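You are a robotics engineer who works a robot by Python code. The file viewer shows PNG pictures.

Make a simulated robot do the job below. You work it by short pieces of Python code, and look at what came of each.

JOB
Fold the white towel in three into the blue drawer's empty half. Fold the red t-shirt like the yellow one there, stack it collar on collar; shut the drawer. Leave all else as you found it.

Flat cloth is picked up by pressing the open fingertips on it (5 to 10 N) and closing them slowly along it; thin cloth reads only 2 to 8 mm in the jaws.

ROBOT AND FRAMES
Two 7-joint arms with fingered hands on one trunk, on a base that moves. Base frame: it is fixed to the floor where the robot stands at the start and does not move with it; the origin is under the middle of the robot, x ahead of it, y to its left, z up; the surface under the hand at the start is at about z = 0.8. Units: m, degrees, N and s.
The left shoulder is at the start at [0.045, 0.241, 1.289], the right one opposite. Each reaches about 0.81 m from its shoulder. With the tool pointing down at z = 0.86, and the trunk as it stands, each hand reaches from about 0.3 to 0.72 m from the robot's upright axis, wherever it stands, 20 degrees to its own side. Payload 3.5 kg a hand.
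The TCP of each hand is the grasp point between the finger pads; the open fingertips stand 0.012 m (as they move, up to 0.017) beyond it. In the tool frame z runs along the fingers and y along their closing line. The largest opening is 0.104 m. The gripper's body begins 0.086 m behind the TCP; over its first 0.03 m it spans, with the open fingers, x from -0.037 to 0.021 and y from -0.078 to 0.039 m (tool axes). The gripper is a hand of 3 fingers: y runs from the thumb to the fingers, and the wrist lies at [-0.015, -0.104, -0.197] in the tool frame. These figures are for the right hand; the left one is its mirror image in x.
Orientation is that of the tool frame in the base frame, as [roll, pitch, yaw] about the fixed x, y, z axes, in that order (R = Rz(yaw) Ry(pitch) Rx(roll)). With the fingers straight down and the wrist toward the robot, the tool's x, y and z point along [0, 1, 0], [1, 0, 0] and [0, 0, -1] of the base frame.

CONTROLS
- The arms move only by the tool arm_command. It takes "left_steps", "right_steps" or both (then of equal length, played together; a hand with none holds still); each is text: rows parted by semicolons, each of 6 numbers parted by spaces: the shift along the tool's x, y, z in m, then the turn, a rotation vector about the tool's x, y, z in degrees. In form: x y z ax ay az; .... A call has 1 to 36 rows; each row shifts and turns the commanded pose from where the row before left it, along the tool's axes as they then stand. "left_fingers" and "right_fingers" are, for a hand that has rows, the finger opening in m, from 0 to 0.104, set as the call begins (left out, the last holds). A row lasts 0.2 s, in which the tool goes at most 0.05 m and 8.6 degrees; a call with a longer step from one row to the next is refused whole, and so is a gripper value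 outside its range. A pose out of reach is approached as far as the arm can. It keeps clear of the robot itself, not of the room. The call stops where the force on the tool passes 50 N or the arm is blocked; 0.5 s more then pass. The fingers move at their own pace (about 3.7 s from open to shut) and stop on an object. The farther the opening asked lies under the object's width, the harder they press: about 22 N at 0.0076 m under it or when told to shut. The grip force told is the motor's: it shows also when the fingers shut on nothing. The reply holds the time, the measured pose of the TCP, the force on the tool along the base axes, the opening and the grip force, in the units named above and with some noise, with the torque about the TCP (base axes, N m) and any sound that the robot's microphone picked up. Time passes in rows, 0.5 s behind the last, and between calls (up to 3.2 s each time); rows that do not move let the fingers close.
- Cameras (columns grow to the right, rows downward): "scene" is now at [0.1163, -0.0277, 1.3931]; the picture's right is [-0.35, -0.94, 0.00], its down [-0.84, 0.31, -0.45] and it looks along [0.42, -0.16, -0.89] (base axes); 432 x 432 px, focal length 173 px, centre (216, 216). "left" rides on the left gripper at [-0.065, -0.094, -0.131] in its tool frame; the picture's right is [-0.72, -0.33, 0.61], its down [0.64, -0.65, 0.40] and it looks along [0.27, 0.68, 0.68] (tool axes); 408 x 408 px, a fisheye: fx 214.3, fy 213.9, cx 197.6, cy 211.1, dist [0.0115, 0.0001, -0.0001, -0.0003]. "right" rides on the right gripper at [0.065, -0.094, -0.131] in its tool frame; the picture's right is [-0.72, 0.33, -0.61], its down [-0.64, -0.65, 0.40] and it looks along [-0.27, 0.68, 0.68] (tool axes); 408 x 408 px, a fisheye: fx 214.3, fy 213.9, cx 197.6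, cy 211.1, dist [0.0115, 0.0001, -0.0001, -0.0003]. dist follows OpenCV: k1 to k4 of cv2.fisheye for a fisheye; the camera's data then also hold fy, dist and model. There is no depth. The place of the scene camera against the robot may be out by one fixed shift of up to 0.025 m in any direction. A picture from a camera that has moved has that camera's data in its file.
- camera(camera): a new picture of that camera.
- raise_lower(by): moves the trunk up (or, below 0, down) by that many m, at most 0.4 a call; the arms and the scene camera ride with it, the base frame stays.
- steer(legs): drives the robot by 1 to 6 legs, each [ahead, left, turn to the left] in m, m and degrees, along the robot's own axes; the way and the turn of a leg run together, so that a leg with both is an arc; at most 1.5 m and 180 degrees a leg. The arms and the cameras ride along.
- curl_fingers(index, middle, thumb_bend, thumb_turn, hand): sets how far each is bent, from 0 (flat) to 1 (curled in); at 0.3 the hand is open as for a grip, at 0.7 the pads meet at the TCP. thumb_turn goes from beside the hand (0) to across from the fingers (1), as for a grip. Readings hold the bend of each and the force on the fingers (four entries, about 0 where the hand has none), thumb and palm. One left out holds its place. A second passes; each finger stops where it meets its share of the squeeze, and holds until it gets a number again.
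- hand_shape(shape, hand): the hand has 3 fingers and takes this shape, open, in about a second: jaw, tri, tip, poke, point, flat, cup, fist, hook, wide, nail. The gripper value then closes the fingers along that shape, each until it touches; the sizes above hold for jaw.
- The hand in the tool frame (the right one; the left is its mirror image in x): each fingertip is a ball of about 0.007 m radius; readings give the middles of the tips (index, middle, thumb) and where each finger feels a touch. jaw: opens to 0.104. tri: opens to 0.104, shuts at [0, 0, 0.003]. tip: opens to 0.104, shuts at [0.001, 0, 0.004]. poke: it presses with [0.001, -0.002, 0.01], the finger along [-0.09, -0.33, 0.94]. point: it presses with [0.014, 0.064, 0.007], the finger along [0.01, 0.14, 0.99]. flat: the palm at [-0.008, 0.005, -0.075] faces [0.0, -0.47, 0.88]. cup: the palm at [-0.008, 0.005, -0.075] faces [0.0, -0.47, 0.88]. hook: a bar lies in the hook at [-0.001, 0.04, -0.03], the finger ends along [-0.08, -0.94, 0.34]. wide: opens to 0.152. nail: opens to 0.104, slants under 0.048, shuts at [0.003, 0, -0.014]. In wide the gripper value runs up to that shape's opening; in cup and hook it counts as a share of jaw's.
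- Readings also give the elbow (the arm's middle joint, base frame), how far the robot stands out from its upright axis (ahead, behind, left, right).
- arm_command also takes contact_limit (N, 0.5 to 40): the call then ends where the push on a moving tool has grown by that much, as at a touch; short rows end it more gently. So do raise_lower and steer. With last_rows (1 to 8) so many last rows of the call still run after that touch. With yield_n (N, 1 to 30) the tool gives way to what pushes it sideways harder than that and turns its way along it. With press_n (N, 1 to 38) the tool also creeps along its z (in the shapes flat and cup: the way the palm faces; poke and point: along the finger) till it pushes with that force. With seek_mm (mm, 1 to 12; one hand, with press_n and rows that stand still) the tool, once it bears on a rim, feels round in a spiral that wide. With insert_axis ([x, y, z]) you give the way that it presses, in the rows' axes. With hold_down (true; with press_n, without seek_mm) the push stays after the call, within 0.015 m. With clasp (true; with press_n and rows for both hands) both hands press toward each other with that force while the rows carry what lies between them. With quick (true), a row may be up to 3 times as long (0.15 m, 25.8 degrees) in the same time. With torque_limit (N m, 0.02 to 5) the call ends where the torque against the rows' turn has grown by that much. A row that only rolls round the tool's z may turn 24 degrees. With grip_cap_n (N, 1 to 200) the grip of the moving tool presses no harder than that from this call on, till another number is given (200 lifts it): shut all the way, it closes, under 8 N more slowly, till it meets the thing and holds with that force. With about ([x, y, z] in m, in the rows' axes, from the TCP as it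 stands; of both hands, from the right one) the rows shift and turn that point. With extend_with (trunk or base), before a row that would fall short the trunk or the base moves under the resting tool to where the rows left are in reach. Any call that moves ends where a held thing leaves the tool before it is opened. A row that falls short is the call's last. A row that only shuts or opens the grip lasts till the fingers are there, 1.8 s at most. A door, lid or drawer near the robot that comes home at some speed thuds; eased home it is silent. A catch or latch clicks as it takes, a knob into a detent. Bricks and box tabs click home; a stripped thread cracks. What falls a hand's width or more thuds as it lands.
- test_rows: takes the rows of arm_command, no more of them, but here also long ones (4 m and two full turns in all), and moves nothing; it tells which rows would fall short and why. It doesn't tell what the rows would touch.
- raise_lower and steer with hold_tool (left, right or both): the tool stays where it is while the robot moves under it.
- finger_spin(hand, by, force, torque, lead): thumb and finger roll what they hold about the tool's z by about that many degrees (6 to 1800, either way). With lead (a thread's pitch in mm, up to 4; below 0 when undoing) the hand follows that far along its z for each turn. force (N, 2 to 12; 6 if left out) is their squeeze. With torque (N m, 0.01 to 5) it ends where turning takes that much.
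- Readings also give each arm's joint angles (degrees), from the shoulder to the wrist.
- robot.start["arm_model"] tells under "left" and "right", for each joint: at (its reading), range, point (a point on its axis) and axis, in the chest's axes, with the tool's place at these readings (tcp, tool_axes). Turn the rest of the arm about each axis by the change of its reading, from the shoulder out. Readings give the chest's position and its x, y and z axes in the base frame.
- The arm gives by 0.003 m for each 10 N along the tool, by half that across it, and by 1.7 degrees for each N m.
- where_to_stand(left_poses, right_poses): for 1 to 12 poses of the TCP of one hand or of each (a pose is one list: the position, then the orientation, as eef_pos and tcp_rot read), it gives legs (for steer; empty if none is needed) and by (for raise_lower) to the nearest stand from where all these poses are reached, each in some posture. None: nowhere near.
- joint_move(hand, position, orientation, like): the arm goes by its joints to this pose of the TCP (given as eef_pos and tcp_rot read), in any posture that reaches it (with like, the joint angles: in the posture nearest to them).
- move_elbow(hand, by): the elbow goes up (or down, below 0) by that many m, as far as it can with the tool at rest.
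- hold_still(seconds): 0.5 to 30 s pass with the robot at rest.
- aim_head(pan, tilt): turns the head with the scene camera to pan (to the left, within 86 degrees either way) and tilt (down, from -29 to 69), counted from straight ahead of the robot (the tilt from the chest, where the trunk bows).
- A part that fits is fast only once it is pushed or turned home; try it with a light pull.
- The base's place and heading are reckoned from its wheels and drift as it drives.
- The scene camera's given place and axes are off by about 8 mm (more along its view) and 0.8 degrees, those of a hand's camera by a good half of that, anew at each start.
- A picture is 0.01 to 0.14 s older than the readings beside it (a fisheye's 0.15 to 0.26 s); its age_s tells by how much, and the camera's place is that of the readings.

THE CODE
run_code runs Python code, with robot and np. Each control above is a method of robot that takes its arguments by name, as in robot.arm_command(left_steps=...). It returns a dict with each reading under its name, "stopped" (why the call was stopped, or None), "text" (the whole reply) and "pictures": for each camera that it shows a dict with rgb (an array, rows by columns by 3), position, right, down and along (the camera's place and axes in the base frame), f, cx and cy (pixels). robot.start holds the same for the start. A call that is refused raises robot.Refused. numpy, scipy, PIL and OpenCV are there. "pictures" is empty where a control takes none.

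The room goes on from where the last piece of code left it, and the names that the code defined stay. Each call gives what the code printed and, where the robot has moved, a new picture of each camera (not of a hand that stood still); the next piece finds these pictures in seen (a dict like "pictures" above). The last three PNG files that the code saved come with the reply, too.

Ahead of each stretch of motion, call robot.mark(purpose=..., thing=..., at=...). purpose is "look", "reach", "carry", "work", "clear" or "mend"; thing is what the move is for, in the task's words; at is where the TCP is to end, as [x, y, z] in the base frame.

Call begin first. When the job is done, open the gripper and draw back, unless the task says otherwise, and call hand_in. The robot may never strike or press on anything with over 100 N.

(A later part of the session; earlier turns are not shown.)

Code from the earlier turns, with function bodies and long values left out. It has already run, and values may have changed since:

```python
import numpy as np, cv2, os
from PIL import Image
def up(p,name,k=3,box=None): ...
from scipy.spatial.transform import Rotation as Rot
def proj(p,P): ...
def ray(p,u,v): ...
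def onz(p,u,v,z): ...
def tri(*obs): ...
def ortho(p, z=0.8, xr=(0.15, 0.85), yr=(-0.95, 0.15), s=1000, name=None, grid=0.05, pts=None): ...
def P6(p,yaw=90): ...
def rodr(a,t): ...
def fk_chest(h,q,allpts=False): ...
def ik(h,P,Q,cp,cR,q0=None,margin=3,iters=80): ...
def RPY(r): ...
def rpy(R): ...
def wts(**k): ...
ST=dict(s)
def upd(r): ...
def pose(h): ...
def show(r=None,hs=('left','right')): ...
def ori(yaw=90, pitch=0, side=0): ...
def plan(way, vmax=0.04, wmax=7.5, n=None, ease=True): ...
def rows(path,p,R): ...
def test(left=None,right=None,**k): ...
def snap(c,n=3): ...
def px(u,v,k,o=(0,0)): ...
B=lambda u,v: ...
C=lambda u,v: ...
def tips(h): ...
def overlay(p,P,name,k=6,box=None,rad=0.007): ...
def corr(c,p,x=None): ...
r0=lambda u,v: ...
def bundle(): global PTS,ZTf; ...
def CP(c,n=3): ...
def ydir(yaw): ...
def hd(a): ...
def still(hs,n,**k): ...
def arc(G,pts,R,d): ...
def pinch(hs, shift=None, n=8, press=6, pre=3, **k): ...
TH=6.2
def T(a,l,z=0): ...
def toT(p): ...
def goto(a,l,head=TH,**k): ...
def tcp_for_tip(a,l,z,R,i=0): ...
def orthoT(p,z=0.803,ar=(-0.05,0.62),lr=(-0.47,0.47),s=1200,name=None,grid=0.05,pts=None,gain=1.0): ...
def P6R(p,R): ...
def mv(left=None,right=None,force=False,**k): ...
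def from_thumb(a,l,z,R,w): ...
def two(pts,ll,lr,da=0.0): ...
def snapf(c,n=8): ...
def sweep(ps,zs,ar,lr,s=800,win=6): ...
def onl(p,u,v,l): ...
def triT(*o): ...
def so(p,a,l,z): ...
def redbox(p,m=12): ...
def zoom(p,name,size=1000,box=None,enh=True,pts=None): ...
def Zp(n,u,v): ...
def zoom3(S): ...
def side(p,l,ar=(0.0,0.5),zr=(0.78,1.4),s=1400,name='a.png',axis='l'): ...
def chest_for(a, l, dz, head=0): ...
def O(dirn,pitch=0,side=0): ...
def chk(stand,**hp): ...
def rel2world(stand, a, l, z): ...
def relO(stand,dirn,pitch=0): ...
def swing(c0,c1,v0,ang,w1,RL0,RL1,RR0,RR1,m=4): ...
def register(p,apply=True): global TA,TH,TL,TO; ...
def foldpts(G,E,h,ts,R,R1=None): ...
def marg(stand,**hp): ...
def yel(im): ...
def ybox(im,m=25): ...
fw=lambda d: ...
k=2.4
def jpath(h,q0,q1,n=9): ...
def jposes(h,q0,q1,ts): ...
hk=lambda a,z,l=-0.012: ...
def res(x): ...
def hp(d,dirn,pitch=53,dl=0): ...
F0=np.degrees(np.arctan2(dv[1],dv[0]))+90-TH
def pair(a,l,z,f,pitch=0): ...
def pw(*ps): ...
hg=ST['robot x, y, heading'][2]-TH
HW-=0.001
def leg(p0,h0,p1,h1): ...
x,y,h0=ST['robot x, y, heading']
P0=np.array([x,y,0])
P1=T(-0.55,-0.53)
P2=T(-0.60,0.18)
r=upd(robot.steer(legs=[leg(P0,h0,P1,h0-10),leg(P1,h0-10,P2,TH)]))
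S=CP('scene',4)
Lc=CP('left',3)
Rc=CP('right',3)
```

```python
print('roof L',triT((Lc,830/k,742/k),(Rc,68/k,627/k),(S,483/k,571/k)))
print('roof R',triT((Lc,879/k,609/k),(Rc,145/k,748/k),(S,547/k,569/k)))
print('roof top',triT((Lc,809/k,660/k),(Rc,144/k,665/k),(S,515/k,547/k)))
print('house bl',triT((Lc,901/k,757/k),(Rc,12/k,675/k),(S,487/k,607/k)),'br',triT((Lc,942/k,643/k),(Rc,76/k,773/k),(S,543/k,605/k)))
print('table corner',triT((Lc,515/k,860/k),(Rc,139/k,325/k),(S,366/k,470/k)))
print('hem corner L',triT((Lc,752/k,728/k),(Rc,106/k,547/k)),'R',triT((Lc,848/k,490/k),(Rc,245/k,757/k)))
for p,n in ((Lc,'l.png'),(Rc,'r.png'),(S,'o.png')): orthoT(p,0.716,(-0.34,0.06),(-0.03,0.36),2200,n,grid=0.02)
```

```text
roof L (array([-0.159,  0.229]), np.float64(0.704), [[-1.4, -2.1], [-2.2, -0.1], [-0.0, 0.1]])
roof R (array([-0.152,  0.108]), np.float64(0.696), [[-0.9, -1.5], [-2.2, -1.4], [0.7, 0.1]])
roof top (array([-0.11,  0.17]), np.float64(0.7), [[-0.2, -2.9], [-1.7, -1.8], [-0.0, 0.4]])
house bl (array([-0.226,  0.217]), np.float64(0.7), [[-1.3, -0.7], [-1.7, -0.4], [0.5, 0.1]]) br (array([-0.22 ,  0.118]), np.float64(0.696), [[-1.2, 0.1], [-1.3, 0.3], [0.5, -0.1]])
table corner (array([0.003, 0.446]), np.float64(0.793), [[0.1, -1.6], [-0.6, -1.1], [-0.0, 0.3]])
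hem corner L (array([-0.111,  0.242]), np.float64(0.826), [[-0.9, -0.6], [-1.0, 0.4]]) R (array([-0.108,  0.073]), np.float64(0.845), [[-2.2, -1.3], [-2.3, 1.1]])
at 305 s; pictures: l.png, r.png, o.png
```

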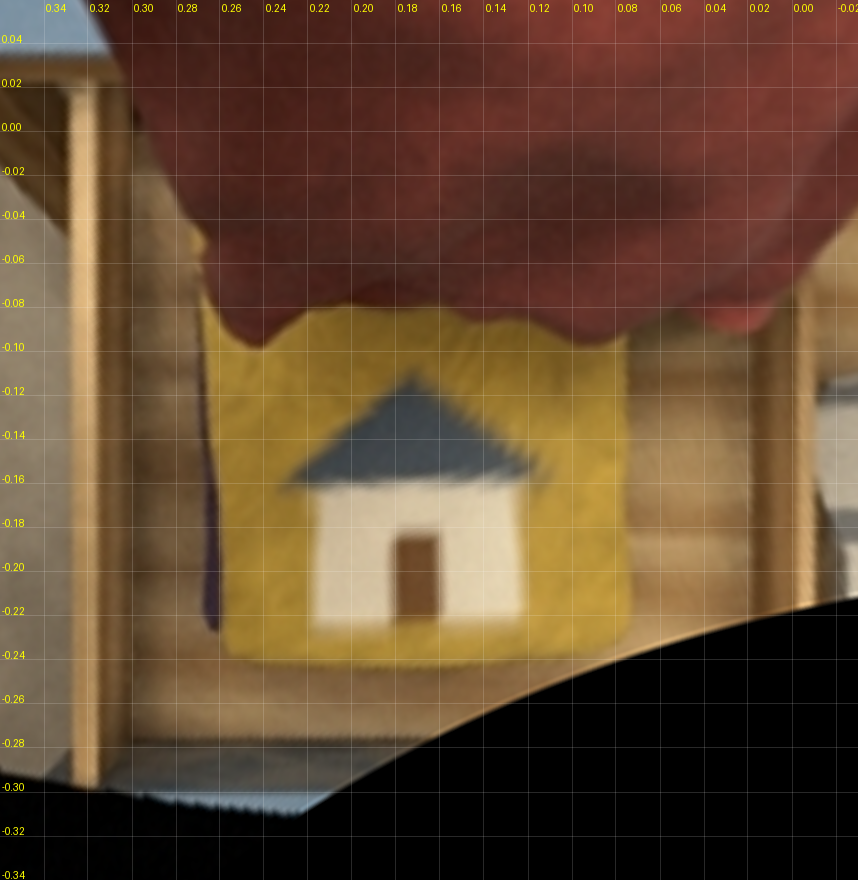

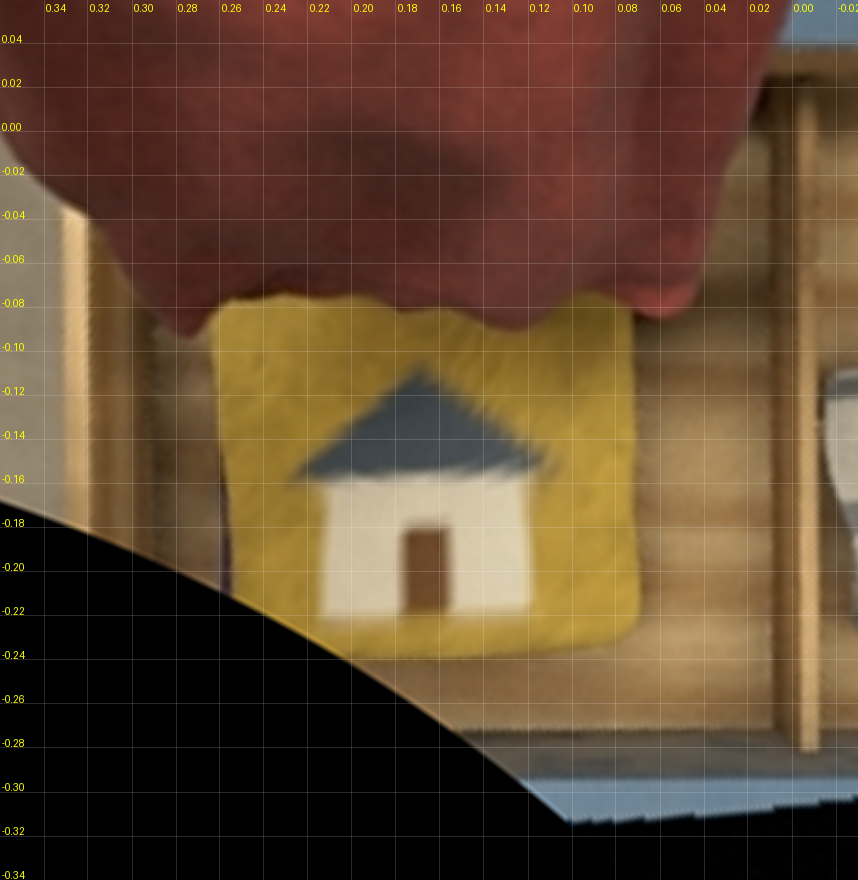

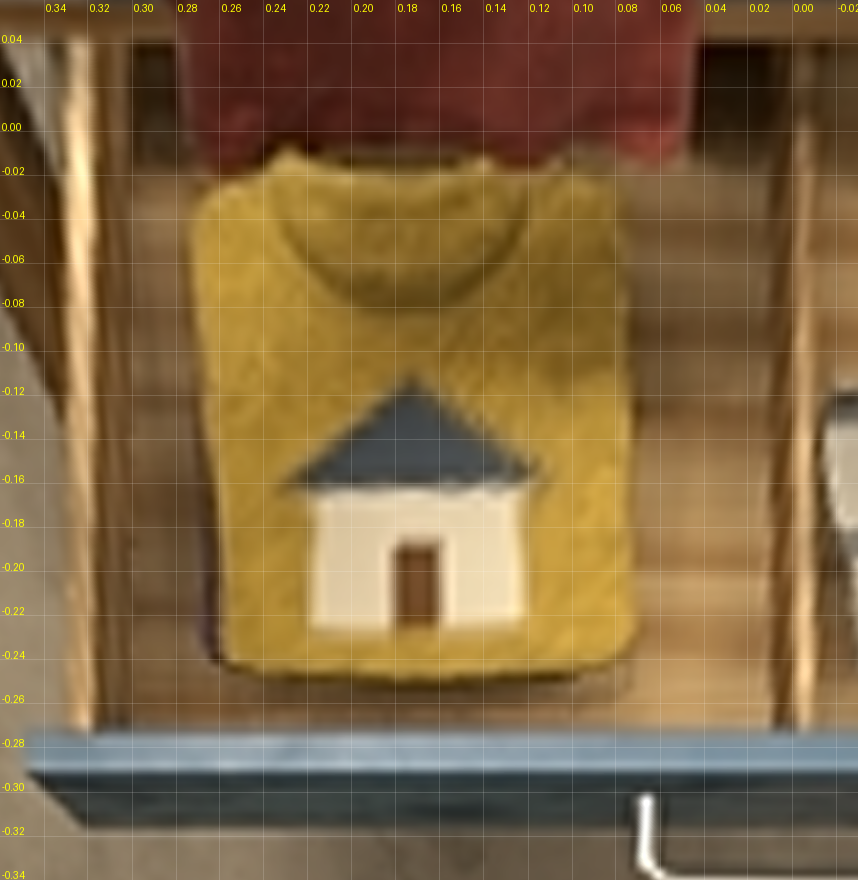

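```python
lc=0.171
for a,z,p in ((0.10,1.05,15),(0.13,1.05,20),(0.16,1.045,25),(0.19,1.045,28)):
    print(a,end=' '); test(**pw(pair(a,lc,z,0,p),pair(a-0.05,lc,z-0.03,0,p),pair(-0.02,lc,0.92,0,30),pair(-0.11,lc,0.81,0,30),pair(-0.205,lc,0.748,0,28)))
print(toT(pose('left')[0]),toT(pose('right')[0]), [np.degrees(Rot.from_matrix(pair(0,0,0,0,4)[h][1].T@pose(h)[1]).magnitude()).round(1) for h in('left','right')])
```

```text
0.1 23 rows: every row is in reach
left fingertips at the last pose, as now bent (base frame): [[0.064, -0.227, 0.743], [0.067, -0.21, 0.746], [0.048, -0.217, 0.739]]
right fingertips at the last pose, as now bent (base frame): [[0.077, -0.338, 0.744], [0.085, -0.349, 0.745], [0.067, -0.354, 0.74]]
0.13 27 rows: every row is in reach
left fingertips at the last pose, as now bent (base frame): [[0.064, -0.227, 0.743], [0.066, -0.21, 0.746], [0.048, -0.218, 0.739]]
right fingertips at the last pose, as now bent (base frame): [[0.077, -0.338, 0.744], [0.084, -0.348, 0.745], [0.067, -0.354, 0.74]]
0.16 30 rows: every row is in reach
left fingertips at the last pose, as now bent (base frame): [[0.064, -0.227, 0.743], [0.067, -0.21, 0.746], [0.048, -0.218, 0.739]]
right fingertips at the last pose, as now bent (base frame): [[0.077, -0.338, 0.744], [0.085, -0.349, 0.745], [0.067, -0.354, 0.74]]
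0.19 34 rows: left hand would fall short: row 8, 9 (row 8: the arm is stretched; short by 0.01 m and 2.0 degrees; another posture of the arm reaches the last pose; with extend_with the robot looks for a place from which the rows are in reach)
right hand would fall short: row 8, 12, 13, 14, 15, 16, 17, 18, 19, 20, 21, 22, 23, 24, 25, 26, 27, 28, 29, 30, 31, 32, 33, 34 (row 8: the arm is stretched; short by 0.008 m and 1.0 degrees; another posture of the arm reaches the last pose; with extend_with the robot looks for a place from which the rows are in reach)
left fingertips at the last pose, as now bent (base frame): [[0.064, -0.228, 0.743], [0.067, -0.211, 0.746], [0.048, -0.218, 0.739]]
right fingertips at the last pose, as now bent (base frame): [[0.077, -0.338, 0.744], [0.085, -0.349, 0.744], [0.068, -0.354, 0.74]]
[-0.059  0.233] [-0.057  0.106] [np.float64(0.2), np.float64(0.4)]
at 305 s; pictures: scene
```

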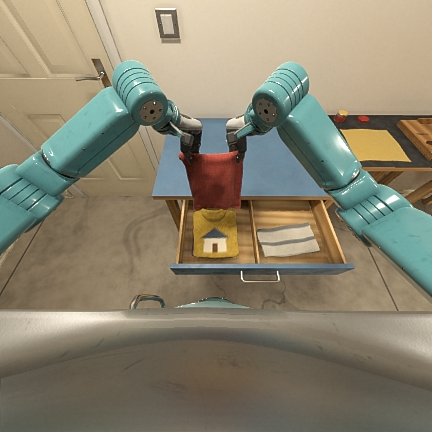

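```python
lc=0.169; fc=3.5
robot.mark(purpose='carry',thing='red t-shirt',at=[float(v) for v in T(-0.2,lc,0.748)])
mv(**pw(pair(0.05,lc,1.065,2,14),pair(0.14,lc,1.05,fc,22)),vmax=0.03,quiet=True)
r=mv(**pw(pair(0.12,lc,1.025,fc,23),pair(0.07,lc,1.0,fc,25),pair(0.0,lc,0.945,fc,28)),vmax=0.018)
S=CP('scene',2); Lc=CP('left',2); Rc=CP('right',2)
up(S,'o.png',6,(150,100,290,270)); up(Lc,'l.png',2.4); up(Rc,'r.png',2.4)
```

```text
| left joints allow a turn about the tool's z of: [130.0, -90.0]
  | right joints allow a turn about the tool's z of: [50.0, -130.0]
L [0.2609, -0.1968, 0.9452] [158.6, -12.5, 76.2] F [-0.2, -1.3, -0.6] w 0.0 g 22.0 el [-0.106, 0.024, 1.077] q [43.9, 21.2, -59.9, 93.0, -0.5, -55.5, 40.0]
R [0.2849, -0.3191, 0.9447] [157.6, 10.5, 120.5] F [-0.7, 1.1, 0.1] w 0.0 g 21.9 el [-0.049, -0.608, 1.052] q [36.2, 16.8, -46.3, 91.4, 2.0, -50.5, 25.2]
t 310.7 base [-0.3082, -0.3305, 7.2] chest [-0.2803, -0.3275, 1.2918] pitch 4.0
at 311 s; pictures: scene, right, left, o.png, l.png, r.png
```

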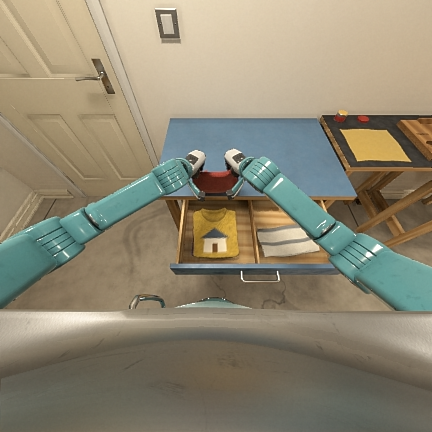

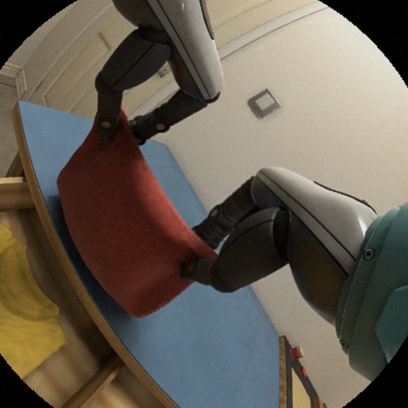

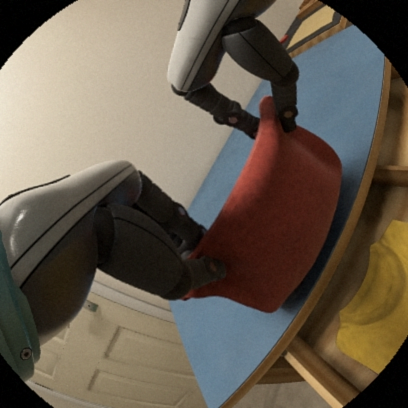

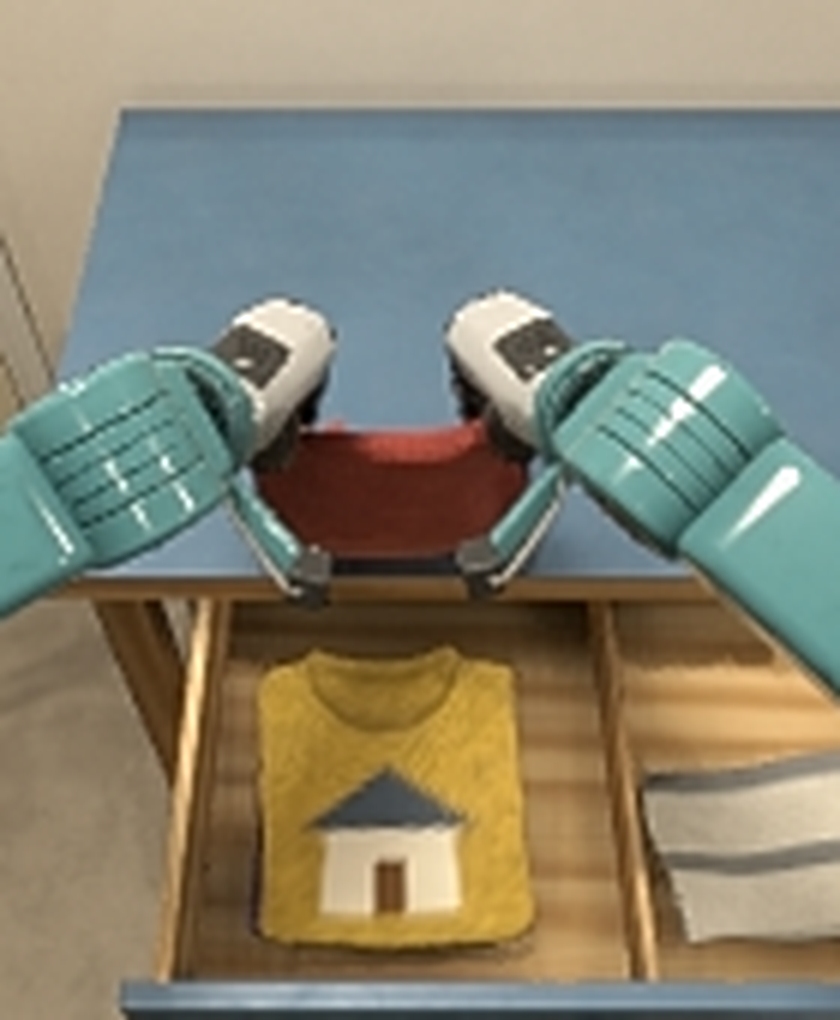

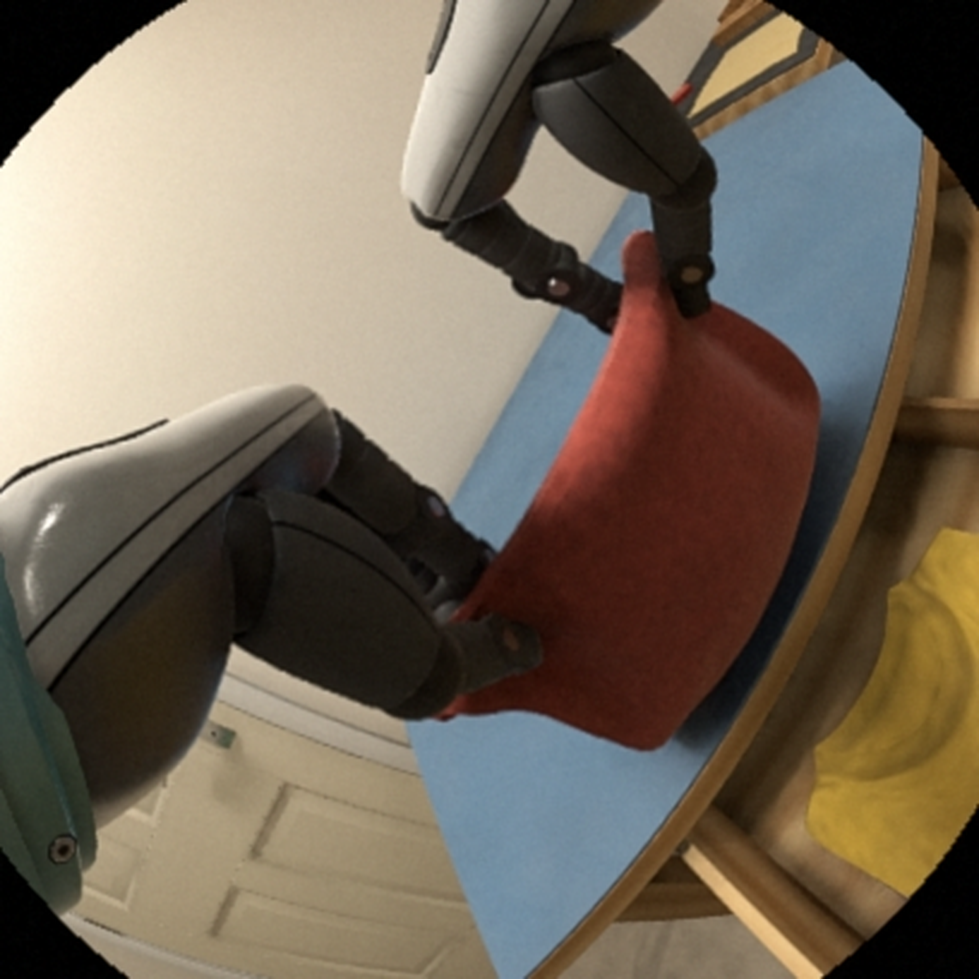

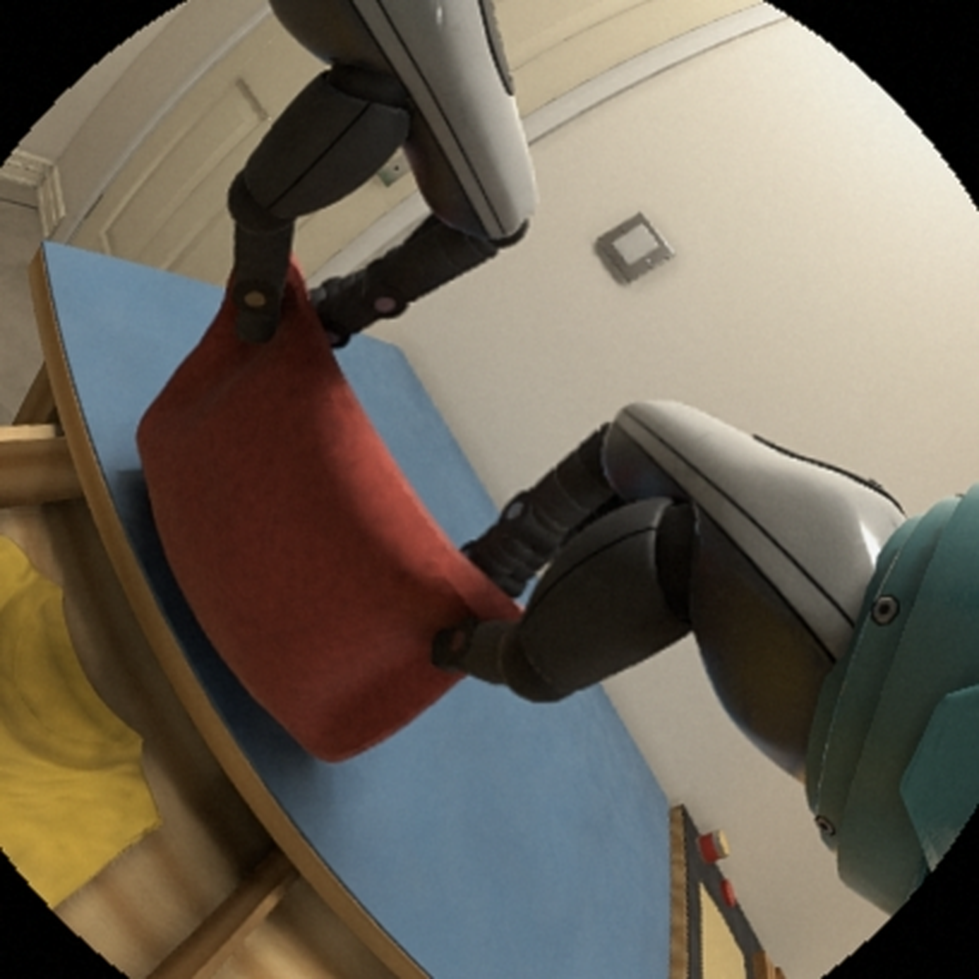

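```python
r=mv(**pw(pair(-0.06,lc,0.87,fc,28),pair(-0.11,lc,0.81,fc,28),pair(-0.145,lc,0.775,fc,27)),vmax=0.018)
S=CP('scene',3); Lc=CP('left',2); Rc=CP('right',2)
up(S,'o.png',6,(150,130,290,290)); up(Lc,'l.png',2.4); up(Rc,'r.png',2.4)
```

```text
| left joints allow a turn about the tool's z of: [80.0, -50.0]
  | right joints allow a turn about the tool's z of: [20.0, -80.0]
L [0.1163, -0.2147, 0.7746] [159.7, -12.5, 76.0] F [-0.6, -2.2, -0.2] w 0.0 g 22.0 el [-0.222, 0.01, 1.011] q [17.6, 21.6, -64.2, 89.7, -35.7, -45.7, 61.5]
R [0.1405, -0.3383, 0.7741] [158.5, 9.8, 121.3] F [0.3, 1.6, -0.2] w 0.0 g 22.4 el [-0.189, -0.619, 0.995] q [6.4, 15.2, -43.7, 88.7, -30.4, -30.8, 40.4]
t 317.3 base [-0.3082, -0.3305, 7.2] chest [-0.2804, -0.3275, 1.2916] pitch 4.0
at 317 s; pictures: scene, right, left, o.png, l.png, r.png
```

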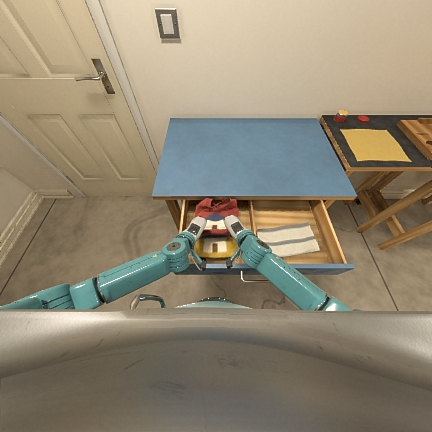

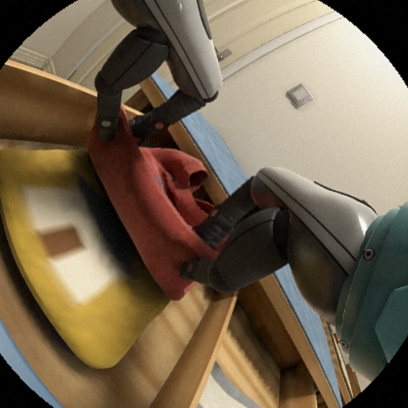

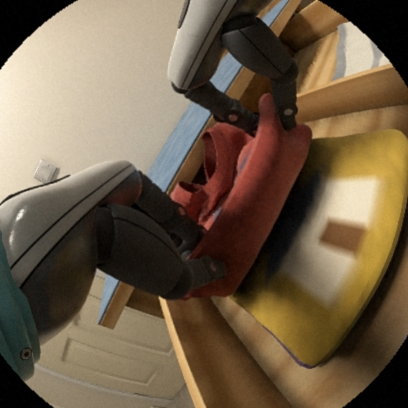

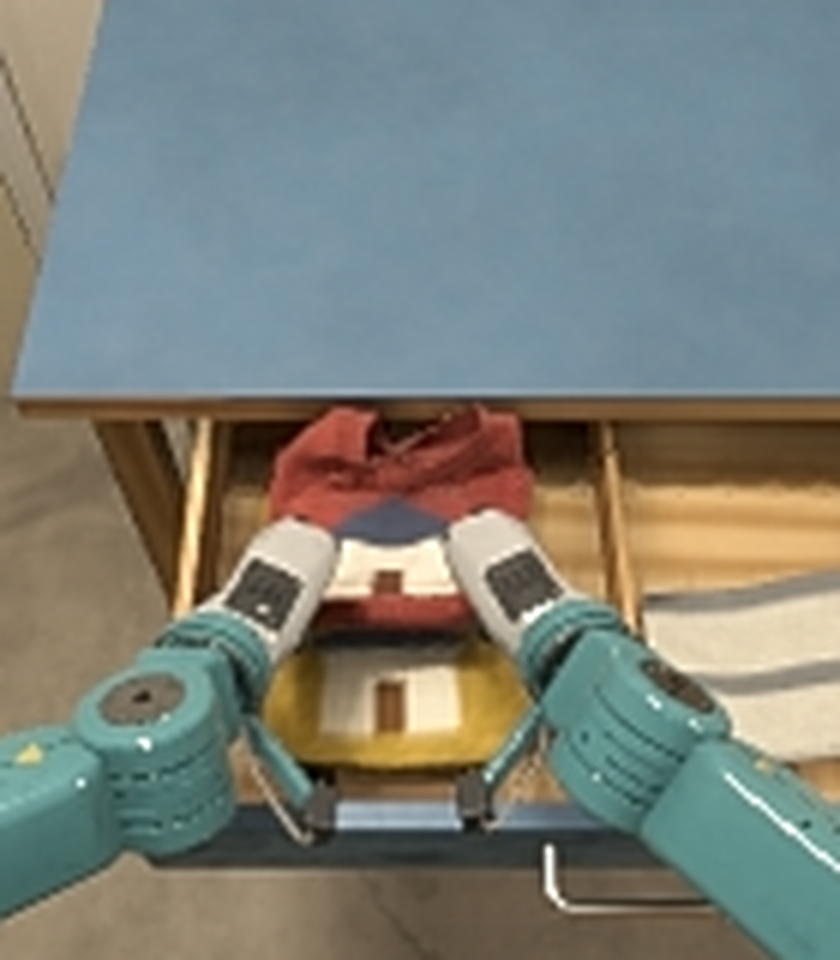

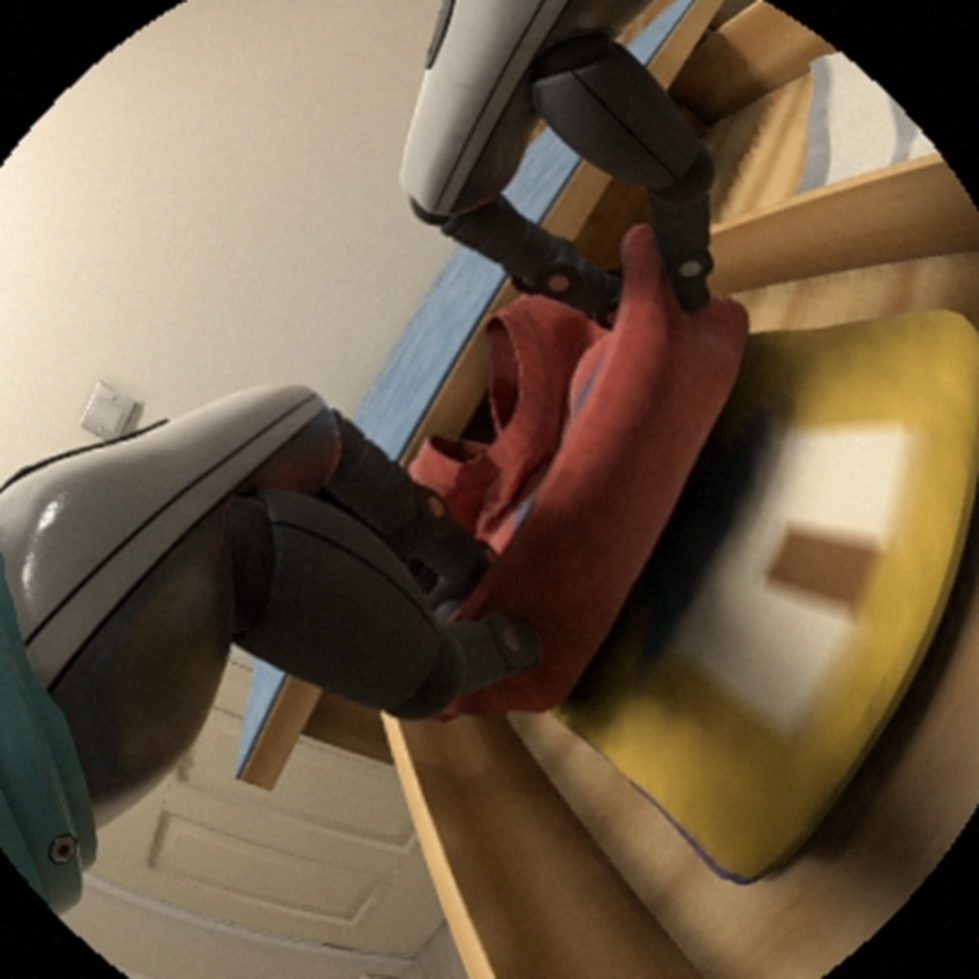

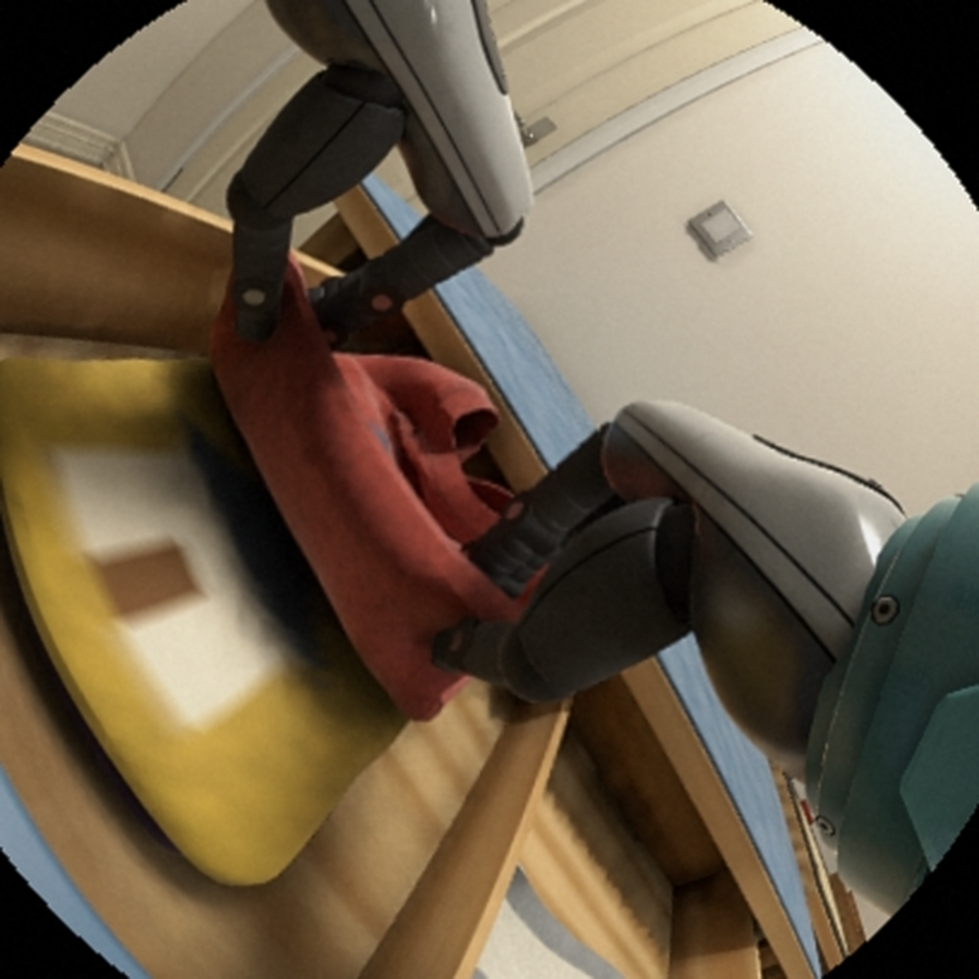

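```python
r=mv(**pw(pair(-0.175,lc,0.764,fc-1,25),pair(-0.2,lc,0.756,fc-1.5,23)),vmax=0.012)
S=CP('scene',4); Lc=CP('left',2); Rc=CP('right',2)
up(S,'o.png',8,(170,180,270,280)); up(Lc,'l.png',2.4); up(Rc,'r.png',2.4)
```

```text
| left joints allow a turn about the tool's z of: [80.0, -60.0]
  | right joints allow a turn about the tool's z of: [20.0, -90.0]
L [0.0632, -0.2216, 0.7561] [163.6, -10.4, 73.5] F [0.1, -1.9, -0.1] w 0.0 g 21.8 el [-0.251, 0.019, 1.009] q [12.3, 24.1, -65.2, 94.1, -35.1, -46.4, 60.8]
R [0.0852, -0.3459, 0.7565] [162.6, 8.6, 119.9] F [0.0, 1.4, 0.0] w 0.0 g 22.5 el [-0.23, -0.623, 0.993] q [-1.5, 15.0, -43.1, 93.6, -33.3, -34.6, 40.8]
t 319.4 base [-0.3081, -0.3305, 7.2] chest [-0.2802, -0.3275, 1.2916] pitch 4.0
at 320 s; pictures: scene, right, left, o.png, l.png, r.png
```

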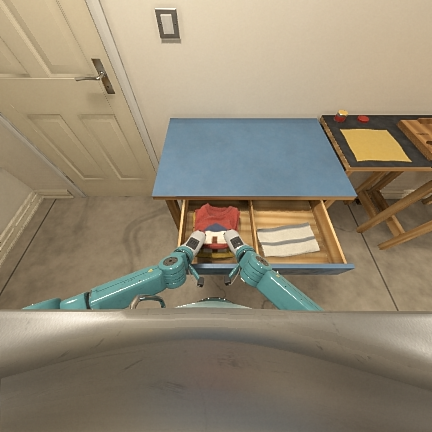

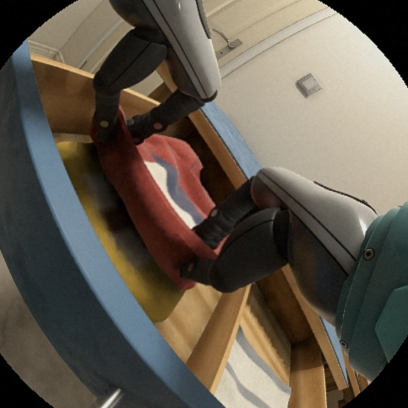

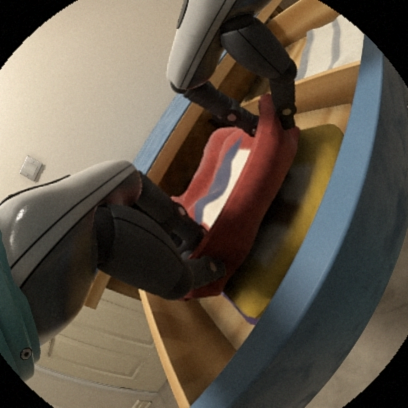

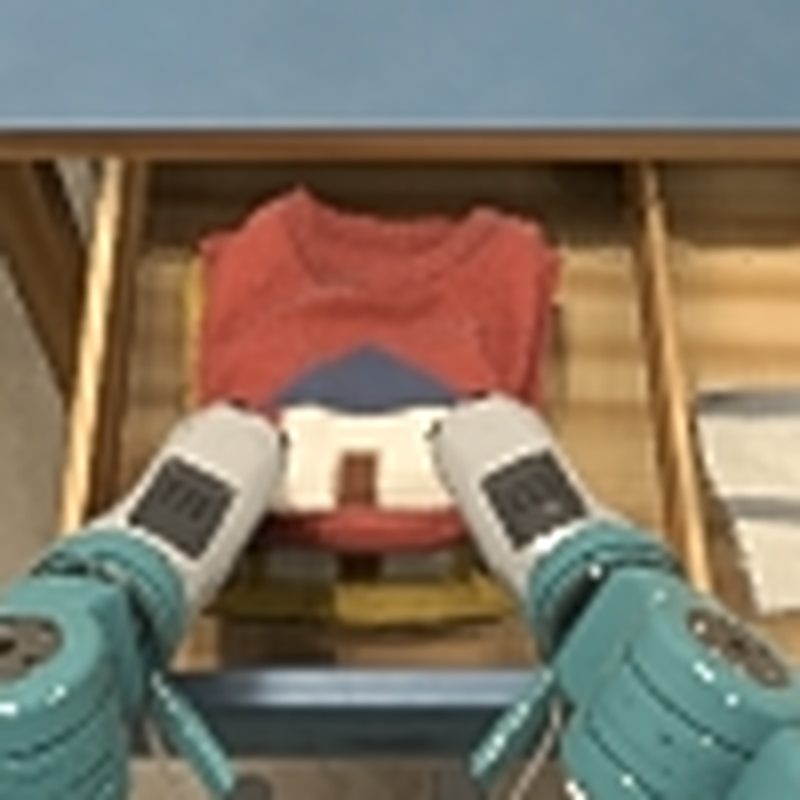

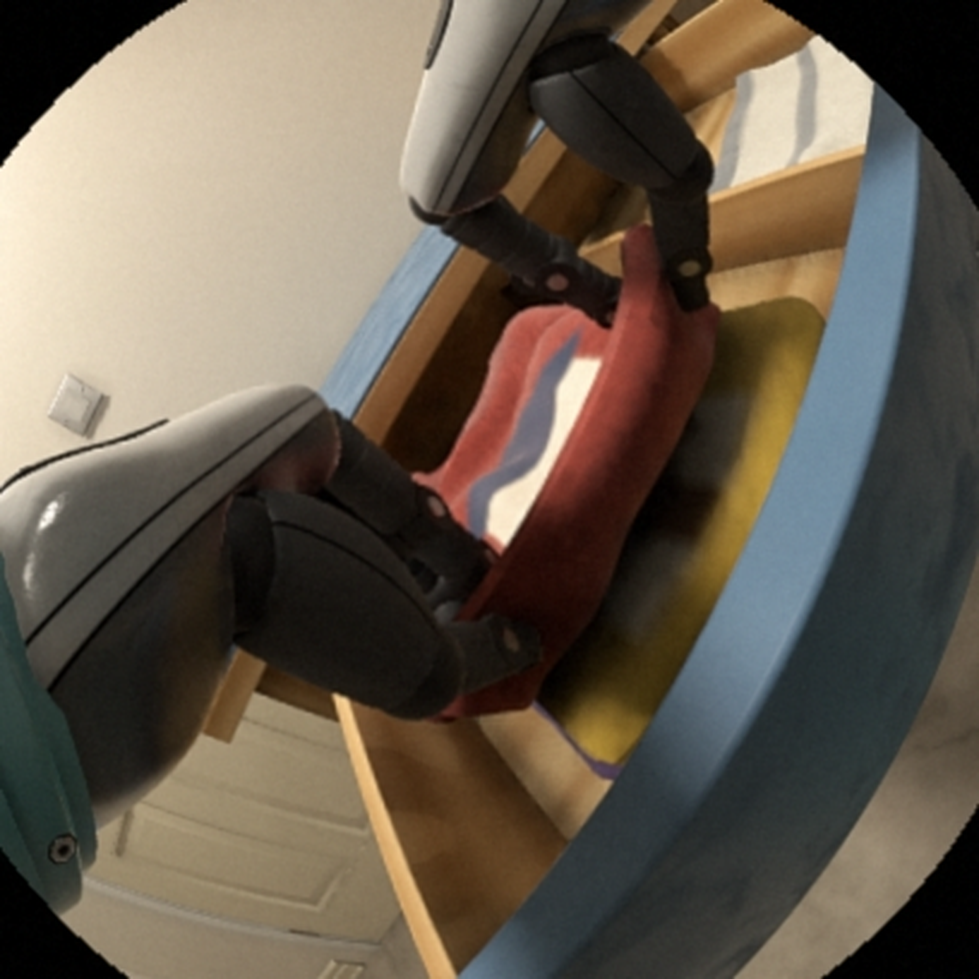

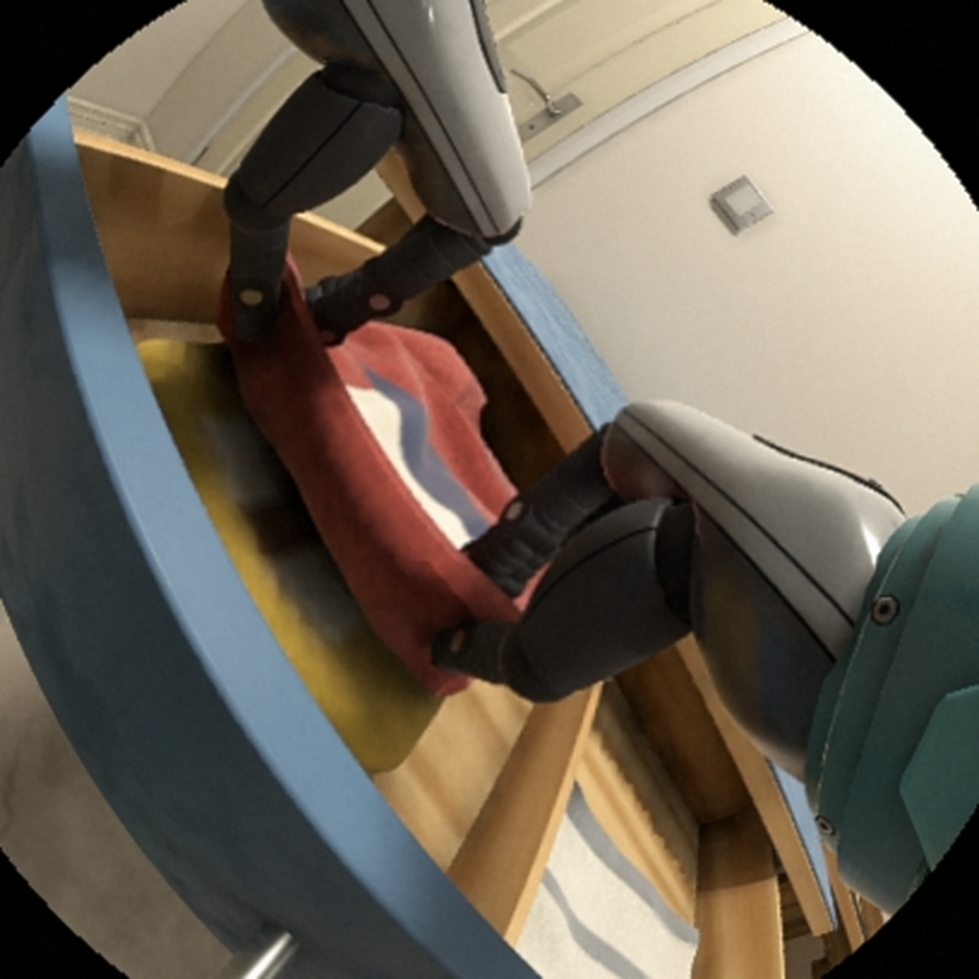

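```python
r=mv(**pw(pair(-0.202,lc+0.004,0.756,4,22),pair(-0.203,lc+0.007,0.749,5.5,20)),vmax=0.005,wmax=1.2)
S=CP('scene',4); Lc=CP('left',2); Rc=CP('right',2)
up(S,'o.png',8,(170,180,270,280)); up(Lc,'l.png',2.4); up(Rc,'r.png',2.4)
```

```text
| left joints allow a turn about the tool's z of: [80.0, -60.0]
  | right joints allow a turn about the tool's z of: [30.0, -80.0]
L [0.0565, -0.2153, 0.7497] [166.1, -9.0, 76.5] F [-0.1, -2.7, 0.2] w 0.0 g 21.9 el [-0.25, 0.019, 1.009] q [12.4, 24.0, -65.4, 94.3, -32.4, -49.5, 61.9]
R [0.0839, -0.3393, 0.749] [165.1, 7.2, 123.9] F [-1.0, 2.0, 1.2] w 0.0 g 22.1 el [-0.21, -0.63, 0.995] q [2.3, 17.1, -46.4, 92.2, -25.2, -34.5, 37.5]
t 321.2 base [-0.3082, -0.3305, 7.2] chest [-0.2805, -0.3275, 1.2916] pitch 4.0
at 321 s; pictures: scene, right, left, o.png, l.png, r.png
```

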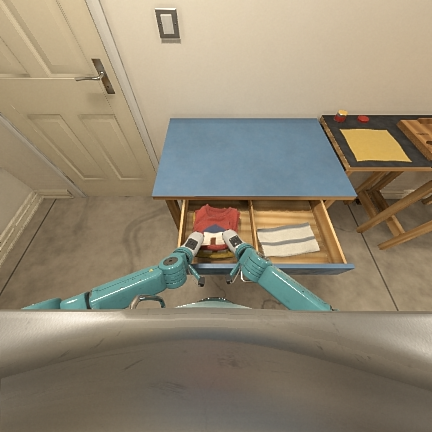

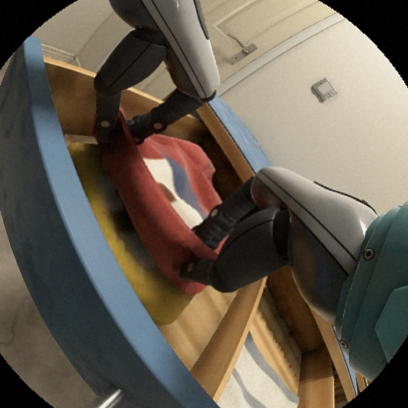

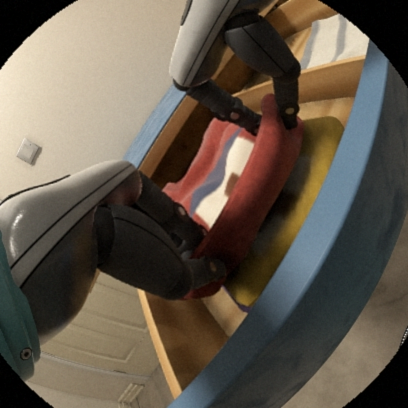

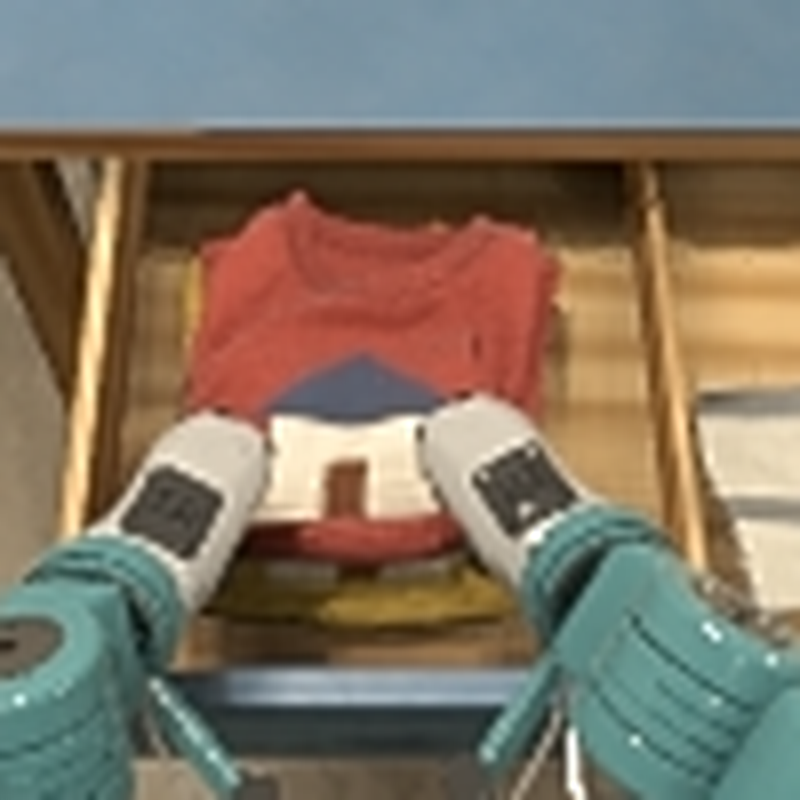

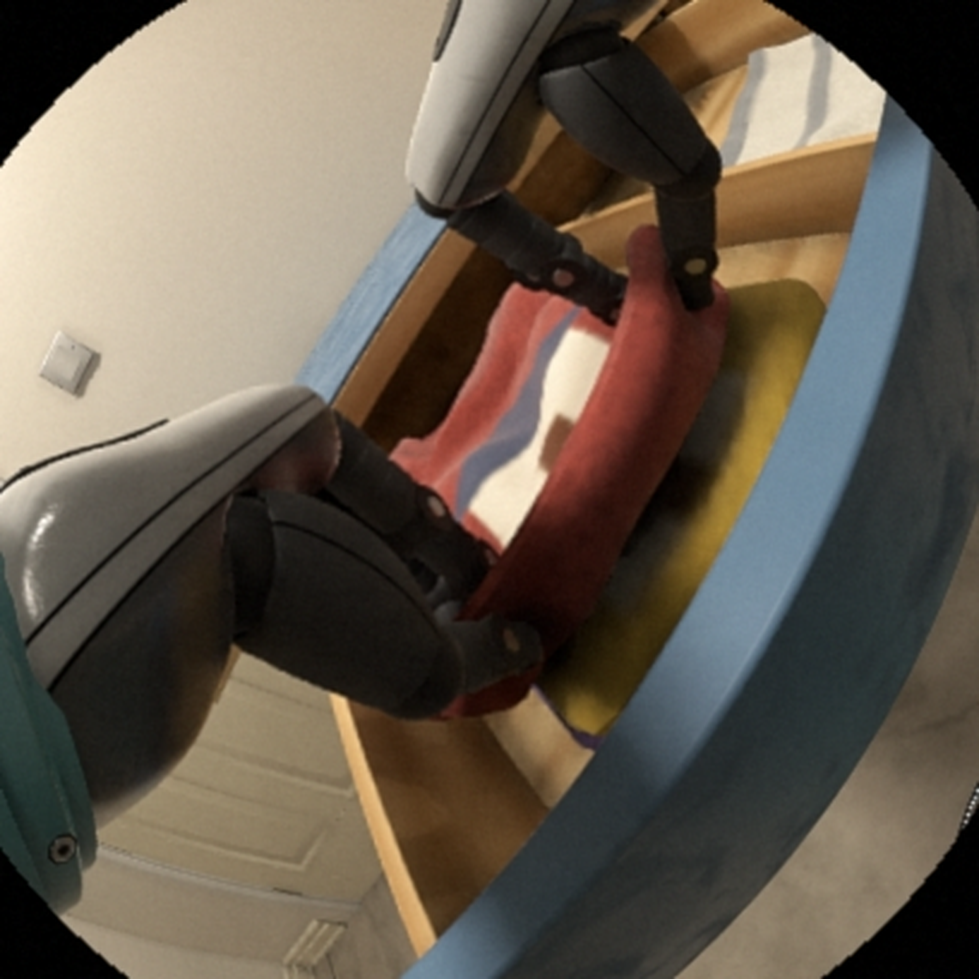

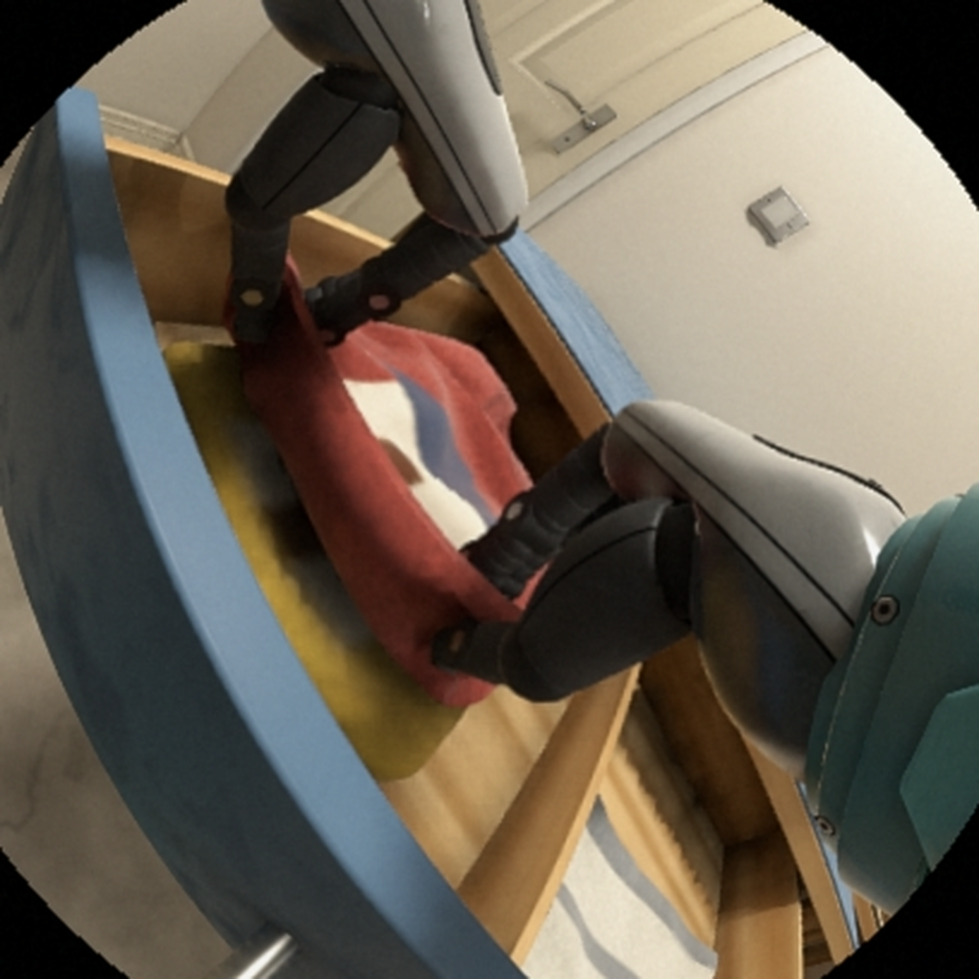

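```python
mv(**pw(pair(-0.205,0.171,0.748,2.5,18)),n=3,ease=False,quiet=True)
robot.mark(purpose='clear',thing='red t-shirt',at=[float(v) for v in T(-0.2,0.171,0.86)])
mv(**pw(pair(-0.216,0.171,0.749,2.5,12)),lf=0.03,rf=0.03,n=5,ease=False,quiet=True)
r=mv(**pw(pair(-0.232,0.171,0.758,2,8),pair(-0.243,0.171,0.785,1,6),pair(-0.23,0.171,0.83,0,6),pair(-0.19,0.171,0.865,0,6)),vmax=0.014)
S=CP('scene',4); Lc=CP('left',3); Rc=CP('right',3)
up(S,'o.png',8,(170,180,270,280)); up(Lc,'l.png',2.4); up(Rc,'r.png',2.4)
```

```text
STOPPED: stopped in row 5 (right hand): the held thing left the tool; the commanded pose is now the measured one
  | left joints allow a turn about the tool's z of: [240.0, -70.0]
  | right joints allow a turn about the tool's z of: [40.0, -240.0]
  | stopped in row 5 (right hand): the held thing left the tool; the commanded pose is now the measured one
L [0.0223, -0.2248, 0.7912] [178.5, -2.6, 70.5] F [-0.2, 0.2, -0.5] w 0.0298 g 0.1 el [-0.229, 0.05, 1.027] q [18.3, 29.9, -67.1, 109.2, -4.8, -60.4, 47.8]
R [0.0407, -0.3503, 0.7911] [178.4, 2.6, 120.5] F [-0.6, 0.0, -0.5] w 0.0298 g 0.0 el [-0.2041, -0.645, 1.0] q [3.2, 20.3, -48.2, 108.9, -8.8, -60.2, 31.9]
t 325.2 base [-0.3082, -0.3305, 7.2] chest [-0.2803, -0.3275, 1.2917] pitch 4.0
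at 325 s; pictures: scene, right, left, o.png, l.png, r.png
```

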